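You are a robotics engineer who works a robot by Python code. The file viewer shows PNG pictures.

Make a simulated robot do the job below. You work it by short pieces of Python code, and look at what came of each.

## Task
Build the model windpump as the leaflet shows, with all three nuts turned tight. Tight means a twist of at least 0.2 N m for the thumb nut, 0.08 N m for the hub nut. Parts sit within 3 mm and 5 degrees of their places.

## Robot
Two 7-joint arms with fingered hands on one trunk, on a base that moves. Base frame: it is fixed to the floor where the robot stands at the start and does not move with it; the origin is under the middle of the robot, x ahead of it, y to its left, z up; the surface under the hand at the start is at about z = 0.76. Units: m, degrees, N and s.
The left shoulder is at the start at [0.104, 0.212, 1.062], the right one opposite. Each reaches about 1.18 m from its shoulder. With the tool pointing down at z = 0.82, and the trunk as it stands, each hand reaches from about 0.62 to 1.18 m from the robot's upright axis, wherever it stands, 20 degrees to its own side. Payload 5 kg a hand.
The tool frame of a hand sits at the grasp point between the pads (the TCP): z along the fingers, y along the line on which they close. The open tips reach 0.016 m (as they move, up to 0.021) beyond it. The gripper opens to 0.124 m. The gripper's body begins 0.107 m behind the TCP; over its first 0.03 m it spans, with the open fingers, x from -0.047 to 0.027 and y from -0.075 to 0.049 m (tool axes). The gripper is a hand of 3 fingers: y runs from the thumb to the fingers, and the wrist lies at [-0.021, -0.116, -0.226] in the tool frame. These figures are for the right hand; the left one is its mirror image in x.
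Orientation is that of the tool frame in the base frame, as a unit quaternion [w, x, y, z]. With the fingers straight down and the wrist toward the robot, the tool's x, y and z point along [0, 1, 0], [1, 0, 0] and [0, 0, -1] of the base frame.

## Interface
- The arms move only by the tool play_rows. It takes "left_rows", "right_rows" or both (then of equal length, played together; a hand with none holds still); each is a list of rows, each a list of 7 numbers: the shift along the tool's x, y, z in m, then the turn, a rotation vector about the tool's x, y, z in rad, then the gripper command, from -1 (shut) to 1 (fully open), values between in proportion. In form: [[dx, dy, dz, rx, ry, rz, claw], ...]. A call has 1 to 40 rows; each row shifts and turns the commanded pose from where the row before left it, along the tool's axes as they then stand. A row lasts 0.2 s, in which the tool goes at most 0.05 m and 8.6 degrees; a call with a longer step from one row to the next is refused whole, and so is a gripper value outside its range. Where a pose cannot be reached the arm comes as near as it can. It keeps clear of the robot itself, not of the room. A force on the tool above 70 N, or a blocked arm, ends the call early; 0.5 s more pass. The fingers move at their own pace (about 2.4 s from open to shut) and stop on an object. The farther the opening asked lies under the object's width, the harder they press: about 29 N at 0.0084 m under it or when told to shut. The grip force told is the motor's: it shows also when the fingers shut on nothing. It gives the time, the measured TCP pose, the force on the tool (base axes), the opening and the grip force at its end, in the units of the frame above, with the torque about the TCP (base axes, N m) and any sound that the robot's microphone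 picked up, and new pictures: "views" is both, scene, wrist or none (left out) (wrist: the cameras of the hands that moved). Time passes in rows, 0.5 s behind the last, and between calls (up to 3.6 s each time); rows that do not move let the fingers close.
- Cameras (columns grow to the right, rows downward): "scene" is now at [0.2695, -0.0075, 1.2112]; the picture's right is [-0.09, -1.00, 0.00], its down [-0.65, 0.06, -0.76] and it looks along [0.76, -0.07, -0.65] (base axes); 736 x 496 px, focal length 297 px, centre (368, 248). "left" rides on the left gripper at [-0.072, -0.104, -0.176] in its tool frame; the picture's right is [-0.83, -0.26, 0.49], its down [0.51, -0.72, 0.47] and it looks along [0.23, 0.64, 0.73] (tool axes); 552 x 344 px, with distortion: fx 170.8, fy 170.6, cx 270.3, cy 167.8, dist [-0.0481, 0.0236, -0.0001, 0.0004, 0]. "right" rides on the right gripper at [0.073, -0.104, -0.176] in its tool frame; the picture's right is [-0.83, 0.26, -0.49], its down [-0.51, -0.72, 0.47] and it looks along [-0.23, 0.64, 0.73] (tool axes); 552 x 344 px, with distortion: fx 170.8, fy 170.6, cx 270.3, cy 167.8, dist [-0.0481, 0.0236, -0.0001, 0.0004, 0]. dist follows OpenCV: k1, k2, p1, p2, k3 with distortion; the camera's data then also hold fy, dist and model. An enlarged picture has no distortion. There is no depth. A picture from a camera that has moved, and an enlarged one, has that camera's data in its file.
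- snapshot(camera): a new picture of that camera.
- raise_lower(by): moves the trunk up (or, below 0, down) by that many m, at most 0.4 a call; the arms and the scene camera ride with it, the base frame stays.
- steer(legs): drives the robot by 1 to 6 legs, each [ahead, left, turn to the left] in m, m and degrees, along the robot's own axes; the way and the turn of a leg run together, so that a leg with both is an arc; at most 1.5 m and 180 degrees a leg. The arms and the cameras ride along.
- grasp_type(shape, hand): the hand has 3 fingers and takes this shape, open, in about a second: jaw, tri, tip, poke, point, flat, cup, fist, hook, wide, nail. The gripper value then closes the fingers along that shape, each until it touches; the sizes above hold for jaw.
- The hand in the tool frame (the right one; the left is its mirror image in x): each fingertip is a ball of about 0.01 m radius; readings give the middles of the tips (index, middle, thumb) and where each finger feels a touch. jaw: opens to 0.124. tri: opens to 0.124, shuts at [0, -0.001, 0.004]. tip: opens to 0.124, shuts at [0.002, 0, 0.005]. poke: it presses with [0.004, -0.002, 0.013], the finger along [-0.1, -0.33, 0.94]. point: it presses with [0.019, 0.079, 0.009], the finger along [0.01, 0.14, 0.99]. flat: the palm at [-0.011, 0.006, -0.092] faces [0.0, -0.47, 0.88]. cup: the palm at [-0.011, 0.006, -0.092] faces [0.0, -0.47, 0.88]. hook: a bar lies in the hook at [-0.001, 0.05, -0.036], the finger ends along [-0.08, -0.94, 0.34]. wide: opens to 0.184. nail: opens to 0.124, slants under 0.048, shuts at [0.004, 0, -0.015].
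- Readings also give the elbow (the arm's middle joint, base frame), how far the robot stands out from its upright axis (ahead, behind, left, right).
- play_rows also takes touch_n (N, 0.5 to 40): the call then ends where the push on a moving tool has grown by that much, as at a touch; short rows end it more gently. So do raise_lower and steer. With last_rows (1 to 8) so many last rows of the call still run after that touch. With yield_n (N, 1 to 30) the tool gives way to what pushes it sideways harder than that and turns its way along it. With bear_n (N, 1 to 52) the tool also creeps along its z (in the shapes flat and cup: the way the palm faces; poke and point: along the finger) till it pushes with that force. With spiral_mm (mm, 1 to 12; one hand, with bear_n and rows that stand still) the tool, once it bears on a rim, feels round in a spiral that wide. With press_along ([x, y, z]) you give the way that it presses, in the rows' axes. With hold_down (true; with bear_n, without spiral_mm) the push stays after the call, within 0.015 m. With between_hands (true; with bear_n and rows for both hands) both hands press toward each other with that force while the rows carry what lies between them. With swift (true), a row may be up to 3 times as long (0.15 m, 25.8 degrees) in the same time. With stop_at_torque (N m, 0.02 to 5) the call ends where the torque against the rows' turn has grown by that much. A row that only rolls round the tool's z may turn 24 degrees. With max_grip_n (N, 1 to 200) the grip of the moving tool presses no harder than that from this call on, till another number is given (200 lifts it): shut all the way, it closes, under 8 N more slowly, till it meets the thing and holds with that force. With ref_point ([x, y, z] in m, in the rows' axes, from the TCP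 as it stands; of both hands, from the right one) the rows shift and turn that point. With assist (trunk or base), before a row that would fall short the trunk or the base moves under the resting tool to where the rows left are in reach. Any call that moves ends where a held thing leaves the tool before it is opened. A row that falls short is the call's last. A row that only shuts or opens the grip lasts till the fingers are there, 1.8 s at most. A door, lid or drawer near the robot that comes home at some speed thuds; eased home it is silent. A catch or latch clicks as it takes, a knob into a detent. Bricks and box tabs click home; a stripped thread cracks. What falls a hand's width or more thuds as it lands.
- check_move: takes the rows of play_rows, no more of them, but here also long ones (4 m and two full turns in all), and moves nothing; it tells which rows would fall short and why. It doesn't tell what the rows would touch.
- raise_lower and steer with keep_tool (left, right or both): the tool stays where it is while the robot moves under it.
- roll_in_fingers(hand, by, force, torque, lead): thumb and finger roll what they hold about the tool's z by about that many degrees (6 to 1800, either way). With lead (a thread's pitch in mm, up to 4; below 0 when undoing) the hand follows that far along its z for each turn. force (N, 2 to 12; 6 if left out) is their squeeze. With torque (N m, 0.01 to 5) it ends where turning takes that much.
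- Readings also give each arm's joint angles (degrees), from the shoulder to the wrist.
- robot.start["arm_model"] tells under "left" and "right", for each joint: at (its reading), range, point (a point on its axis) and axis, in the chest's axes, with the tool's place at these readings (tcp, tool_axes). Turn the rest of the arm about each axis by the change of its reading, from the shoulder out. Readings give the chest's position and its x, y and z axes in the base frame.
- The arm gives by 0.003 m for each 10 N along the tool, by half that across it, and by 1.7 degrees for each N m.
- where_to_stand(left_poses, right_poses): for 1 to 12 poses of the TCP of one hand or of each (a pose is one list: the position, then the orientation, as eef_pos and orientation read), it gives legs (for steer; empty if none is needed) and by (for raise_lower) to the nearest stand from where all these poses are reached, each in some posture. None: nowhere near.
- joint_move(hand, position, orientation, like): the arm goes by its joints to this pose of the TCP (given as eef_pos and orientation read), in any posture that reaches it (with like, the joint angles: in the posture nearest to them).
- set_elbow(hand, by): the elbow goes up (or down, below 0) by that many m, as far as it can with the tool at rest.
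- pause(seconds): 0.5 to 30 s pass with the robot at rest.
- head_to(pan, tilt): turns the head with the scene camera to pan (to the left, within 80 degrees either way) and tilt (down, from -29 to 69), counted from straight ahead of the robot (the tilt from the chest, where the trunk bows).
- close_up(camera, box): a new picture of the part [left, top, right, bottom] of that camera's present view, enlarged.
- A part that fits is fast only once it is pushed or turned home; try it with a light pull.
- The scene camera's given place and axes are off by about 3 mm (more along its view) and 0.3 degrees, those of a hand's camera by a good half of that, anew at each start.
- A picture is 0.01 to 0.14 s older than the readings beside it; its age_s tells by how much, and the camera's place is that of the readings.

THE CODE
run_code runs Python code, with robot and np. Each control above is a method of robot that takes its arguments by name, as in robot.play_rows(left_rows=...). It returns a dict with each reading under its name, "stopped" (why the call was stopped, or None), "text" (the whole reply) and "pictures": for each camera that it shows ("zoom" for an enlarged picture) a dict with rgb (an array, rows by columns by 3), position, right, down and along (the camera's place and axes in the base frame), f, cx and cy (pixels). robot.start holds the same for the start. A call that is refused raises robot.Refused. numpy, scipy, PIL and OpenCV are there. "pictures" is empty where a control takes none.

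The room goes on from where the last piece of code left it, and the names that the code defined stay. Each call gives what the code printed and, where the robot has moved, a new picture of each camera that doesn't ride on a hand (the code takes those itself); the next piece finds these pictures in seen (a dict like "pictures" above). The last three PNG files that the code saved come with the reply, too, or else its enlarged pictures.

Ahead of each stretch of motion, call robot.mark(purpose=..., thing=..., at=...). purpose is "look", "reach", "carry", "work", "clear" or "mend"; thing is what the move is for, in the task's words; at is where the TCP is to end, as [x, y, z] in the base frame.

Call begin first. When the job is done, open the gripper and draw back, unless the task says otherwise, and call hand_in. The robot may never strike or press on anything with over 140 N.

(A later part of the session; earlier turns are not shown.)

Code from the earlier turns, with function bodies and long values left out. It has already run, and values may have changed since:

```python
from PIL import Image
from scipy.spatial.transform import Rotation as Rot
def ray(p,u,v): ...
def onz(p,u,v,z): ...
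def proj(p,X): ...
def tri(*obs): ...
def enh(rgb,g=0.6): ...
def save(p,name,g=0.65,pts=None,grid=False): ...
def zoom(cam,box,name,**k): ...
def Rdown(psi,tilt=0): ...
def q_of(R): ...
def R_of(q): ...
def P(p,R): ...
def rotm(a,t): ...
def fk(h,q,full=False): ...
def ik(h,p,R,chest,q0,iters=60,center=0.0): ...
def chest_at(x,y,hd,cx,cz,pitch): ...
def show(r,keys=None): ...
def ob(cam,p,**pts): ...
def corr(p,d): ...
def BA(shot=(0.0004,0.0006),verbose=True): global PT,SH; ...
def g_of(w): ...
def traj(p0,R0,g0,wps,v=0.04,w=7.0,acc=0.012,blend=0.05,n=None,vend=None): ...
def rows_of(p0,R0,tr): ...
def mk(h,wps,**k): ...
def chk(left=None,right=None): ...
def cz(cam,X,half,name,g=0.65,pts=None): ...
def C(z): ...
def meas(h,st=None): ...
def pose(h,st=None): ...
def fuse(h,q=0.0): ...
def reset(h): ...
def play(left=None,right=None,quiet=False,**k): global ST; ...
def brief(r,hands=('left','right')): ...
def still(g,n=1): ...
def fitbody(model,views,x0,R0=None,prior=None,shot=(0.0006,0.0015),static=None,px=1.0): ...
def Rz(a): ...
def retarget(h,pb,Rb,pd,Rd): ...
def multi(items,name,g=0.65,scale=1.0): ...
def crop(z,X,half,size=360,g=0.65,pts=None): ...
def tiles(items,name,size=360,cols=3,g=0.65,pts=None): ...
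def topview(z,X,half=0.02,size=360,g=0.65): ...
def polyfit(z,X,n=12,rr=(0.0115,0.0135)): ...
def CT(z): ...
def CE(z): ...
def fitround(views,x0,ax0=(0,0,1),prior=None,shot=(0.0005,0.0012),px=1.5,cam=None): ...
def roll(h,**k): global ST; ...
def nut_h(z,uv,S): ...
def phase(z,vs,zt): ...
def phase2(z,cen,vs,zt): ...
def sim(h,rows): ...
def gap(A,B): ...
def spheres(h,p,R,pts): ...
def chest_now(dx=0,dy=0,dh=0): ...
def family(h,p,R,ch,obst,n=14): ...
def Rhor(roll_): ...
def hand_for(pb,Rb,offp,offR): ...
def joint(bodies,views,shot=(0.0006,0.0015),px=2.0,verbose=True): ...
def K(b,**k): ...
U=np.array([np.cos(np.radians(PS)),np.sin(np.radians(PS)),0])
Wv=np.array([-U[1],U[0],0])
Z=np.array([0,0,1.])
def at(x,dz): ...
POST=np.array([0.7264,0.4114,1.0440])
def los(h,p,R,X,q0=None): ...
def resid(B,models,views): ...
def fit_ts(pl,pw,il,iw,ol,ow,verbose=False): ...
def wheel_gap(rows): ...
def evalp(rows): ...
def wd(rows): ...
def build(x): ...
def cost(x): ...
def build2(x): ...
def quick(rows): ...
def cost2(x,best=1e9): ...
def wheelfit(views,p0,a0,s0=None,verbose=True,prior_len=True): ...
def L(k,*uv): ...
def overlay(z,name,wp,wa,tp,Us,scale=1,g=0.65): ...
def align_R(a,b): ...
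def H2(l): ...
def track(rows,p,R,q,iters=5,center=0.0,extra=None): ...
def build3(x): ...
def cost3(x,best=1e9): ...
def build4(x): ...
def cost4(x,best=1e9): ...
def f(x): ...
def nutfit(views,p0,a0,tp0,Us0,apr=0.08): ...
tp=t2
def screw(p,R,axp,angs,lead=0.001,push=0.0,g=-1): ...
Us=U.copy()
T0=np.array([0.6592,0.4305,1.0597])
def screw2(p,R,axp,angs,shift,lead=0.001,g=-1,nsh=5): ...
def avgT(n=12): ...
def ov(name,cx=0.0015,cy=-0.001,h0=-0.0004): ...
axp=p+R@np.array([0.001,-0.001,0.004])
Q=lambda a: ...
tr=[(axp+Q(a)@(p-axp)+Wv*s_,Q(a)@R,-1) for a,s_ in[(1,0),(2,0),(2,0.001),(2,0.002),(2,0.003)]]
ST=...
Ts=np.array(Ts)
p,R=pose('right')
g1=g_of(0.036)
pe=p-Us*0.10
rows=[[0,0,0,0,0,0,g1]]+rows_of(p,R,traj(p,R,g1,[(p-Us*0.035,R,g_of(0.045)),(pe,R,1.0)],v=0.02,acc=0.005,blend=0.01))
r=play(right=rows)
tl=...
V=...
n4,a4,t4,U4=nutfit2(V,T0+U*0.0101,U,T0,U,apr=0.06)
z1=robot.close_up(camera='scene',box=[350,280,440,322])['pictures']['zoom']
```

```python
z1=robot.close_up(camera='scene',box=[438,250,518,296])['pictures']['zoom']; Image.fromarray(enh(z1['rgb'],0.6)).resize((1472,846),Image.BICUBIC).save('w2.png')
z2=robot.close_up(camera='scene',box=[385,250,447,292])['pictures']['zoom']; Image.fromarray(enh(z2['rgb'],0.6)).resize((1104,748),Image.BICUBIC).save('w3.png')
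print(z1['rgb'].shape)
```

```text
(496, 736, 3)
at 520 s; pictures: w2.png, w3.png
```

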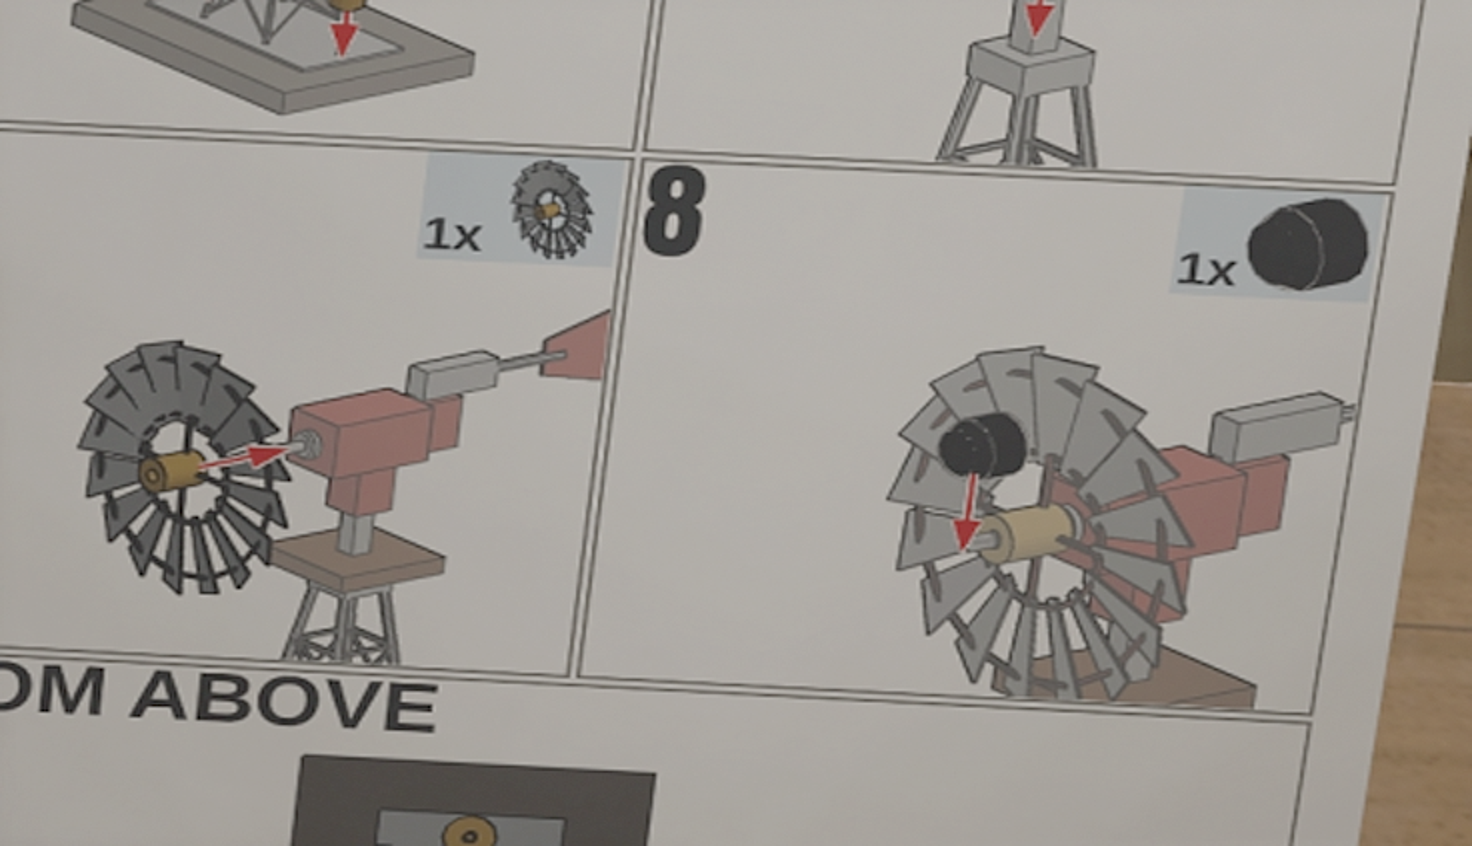

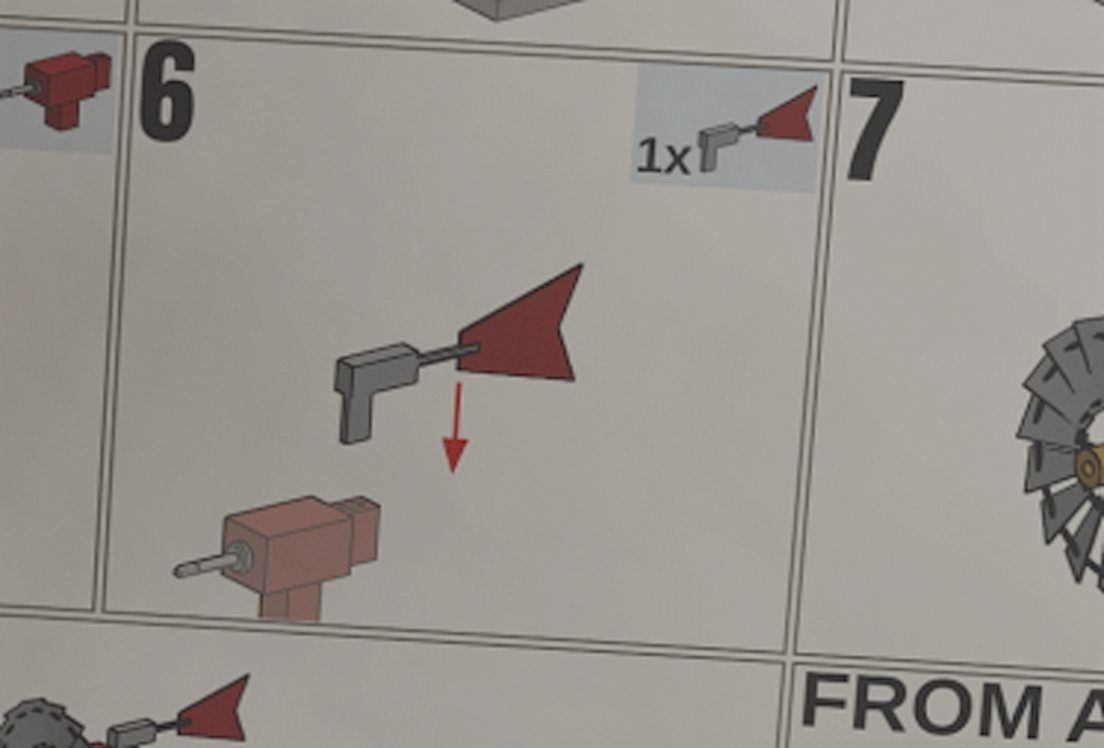

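```python
p,R=pose('left'); pe=p-R[:,2]*0.07-U*0.03
rows=mk('left',[(pe,R,1.0)],v=0.02,acc=0.005,n=8); chk(left=rows)
robot.mark(purpose='clear',thing='model windpump',at=[float(a) for a in pe])
r=play(left=rows)
zz=cz('scene',np.r_[POST[:2],0.94],170,'w2.png')
```

```text
every row is in reach
left fingertips at the last pose, as now bent (base frame): [[0.806, 0.587, 1.106], [0.795, 0.647, 1.13], [0.778, 0.648, 1.072]]
t 522.2 stopped: None
left [0.797 0.613 1.081] yhead -65.21 z [ 0.192 -0.423 -0.885] F [0.3, -0.5, -1.1] T [0.01, 0.01, 0.03] open 0.1023 gf 0.1 q [67.7, 89.1, -45.2, 101.3, 146.6, -47.4, -69.0]
    left_fingertips [[0.0, 0.0616, 0.0048], [0.0132, -0.0039, -0.0573], [-0.0005, -0.0622, 0.0036]]
    left joints allow a turn about the tool's z of [140.0, -30.0]
  est left [0.796 0.614 1.081] sd 0.4
at 522 s; pictures: scene, w2.png
```

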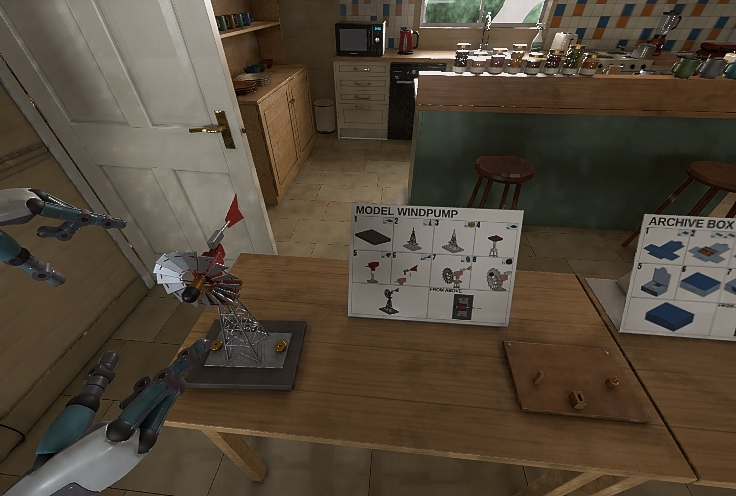

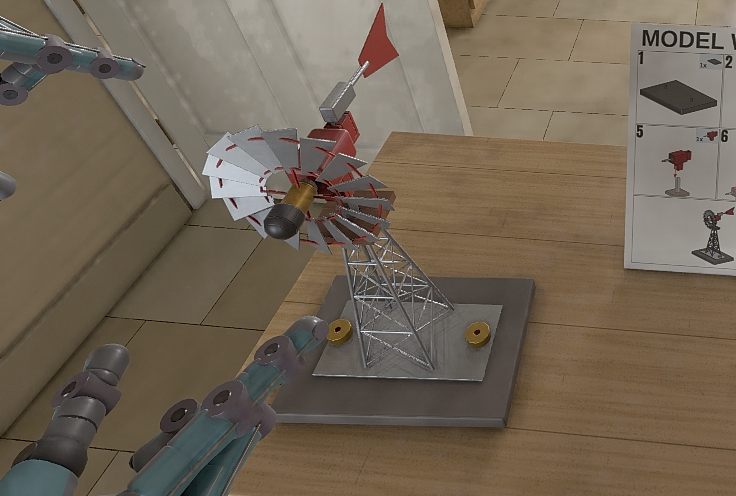

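Request:
hand_in()

```text
Handed in.
```

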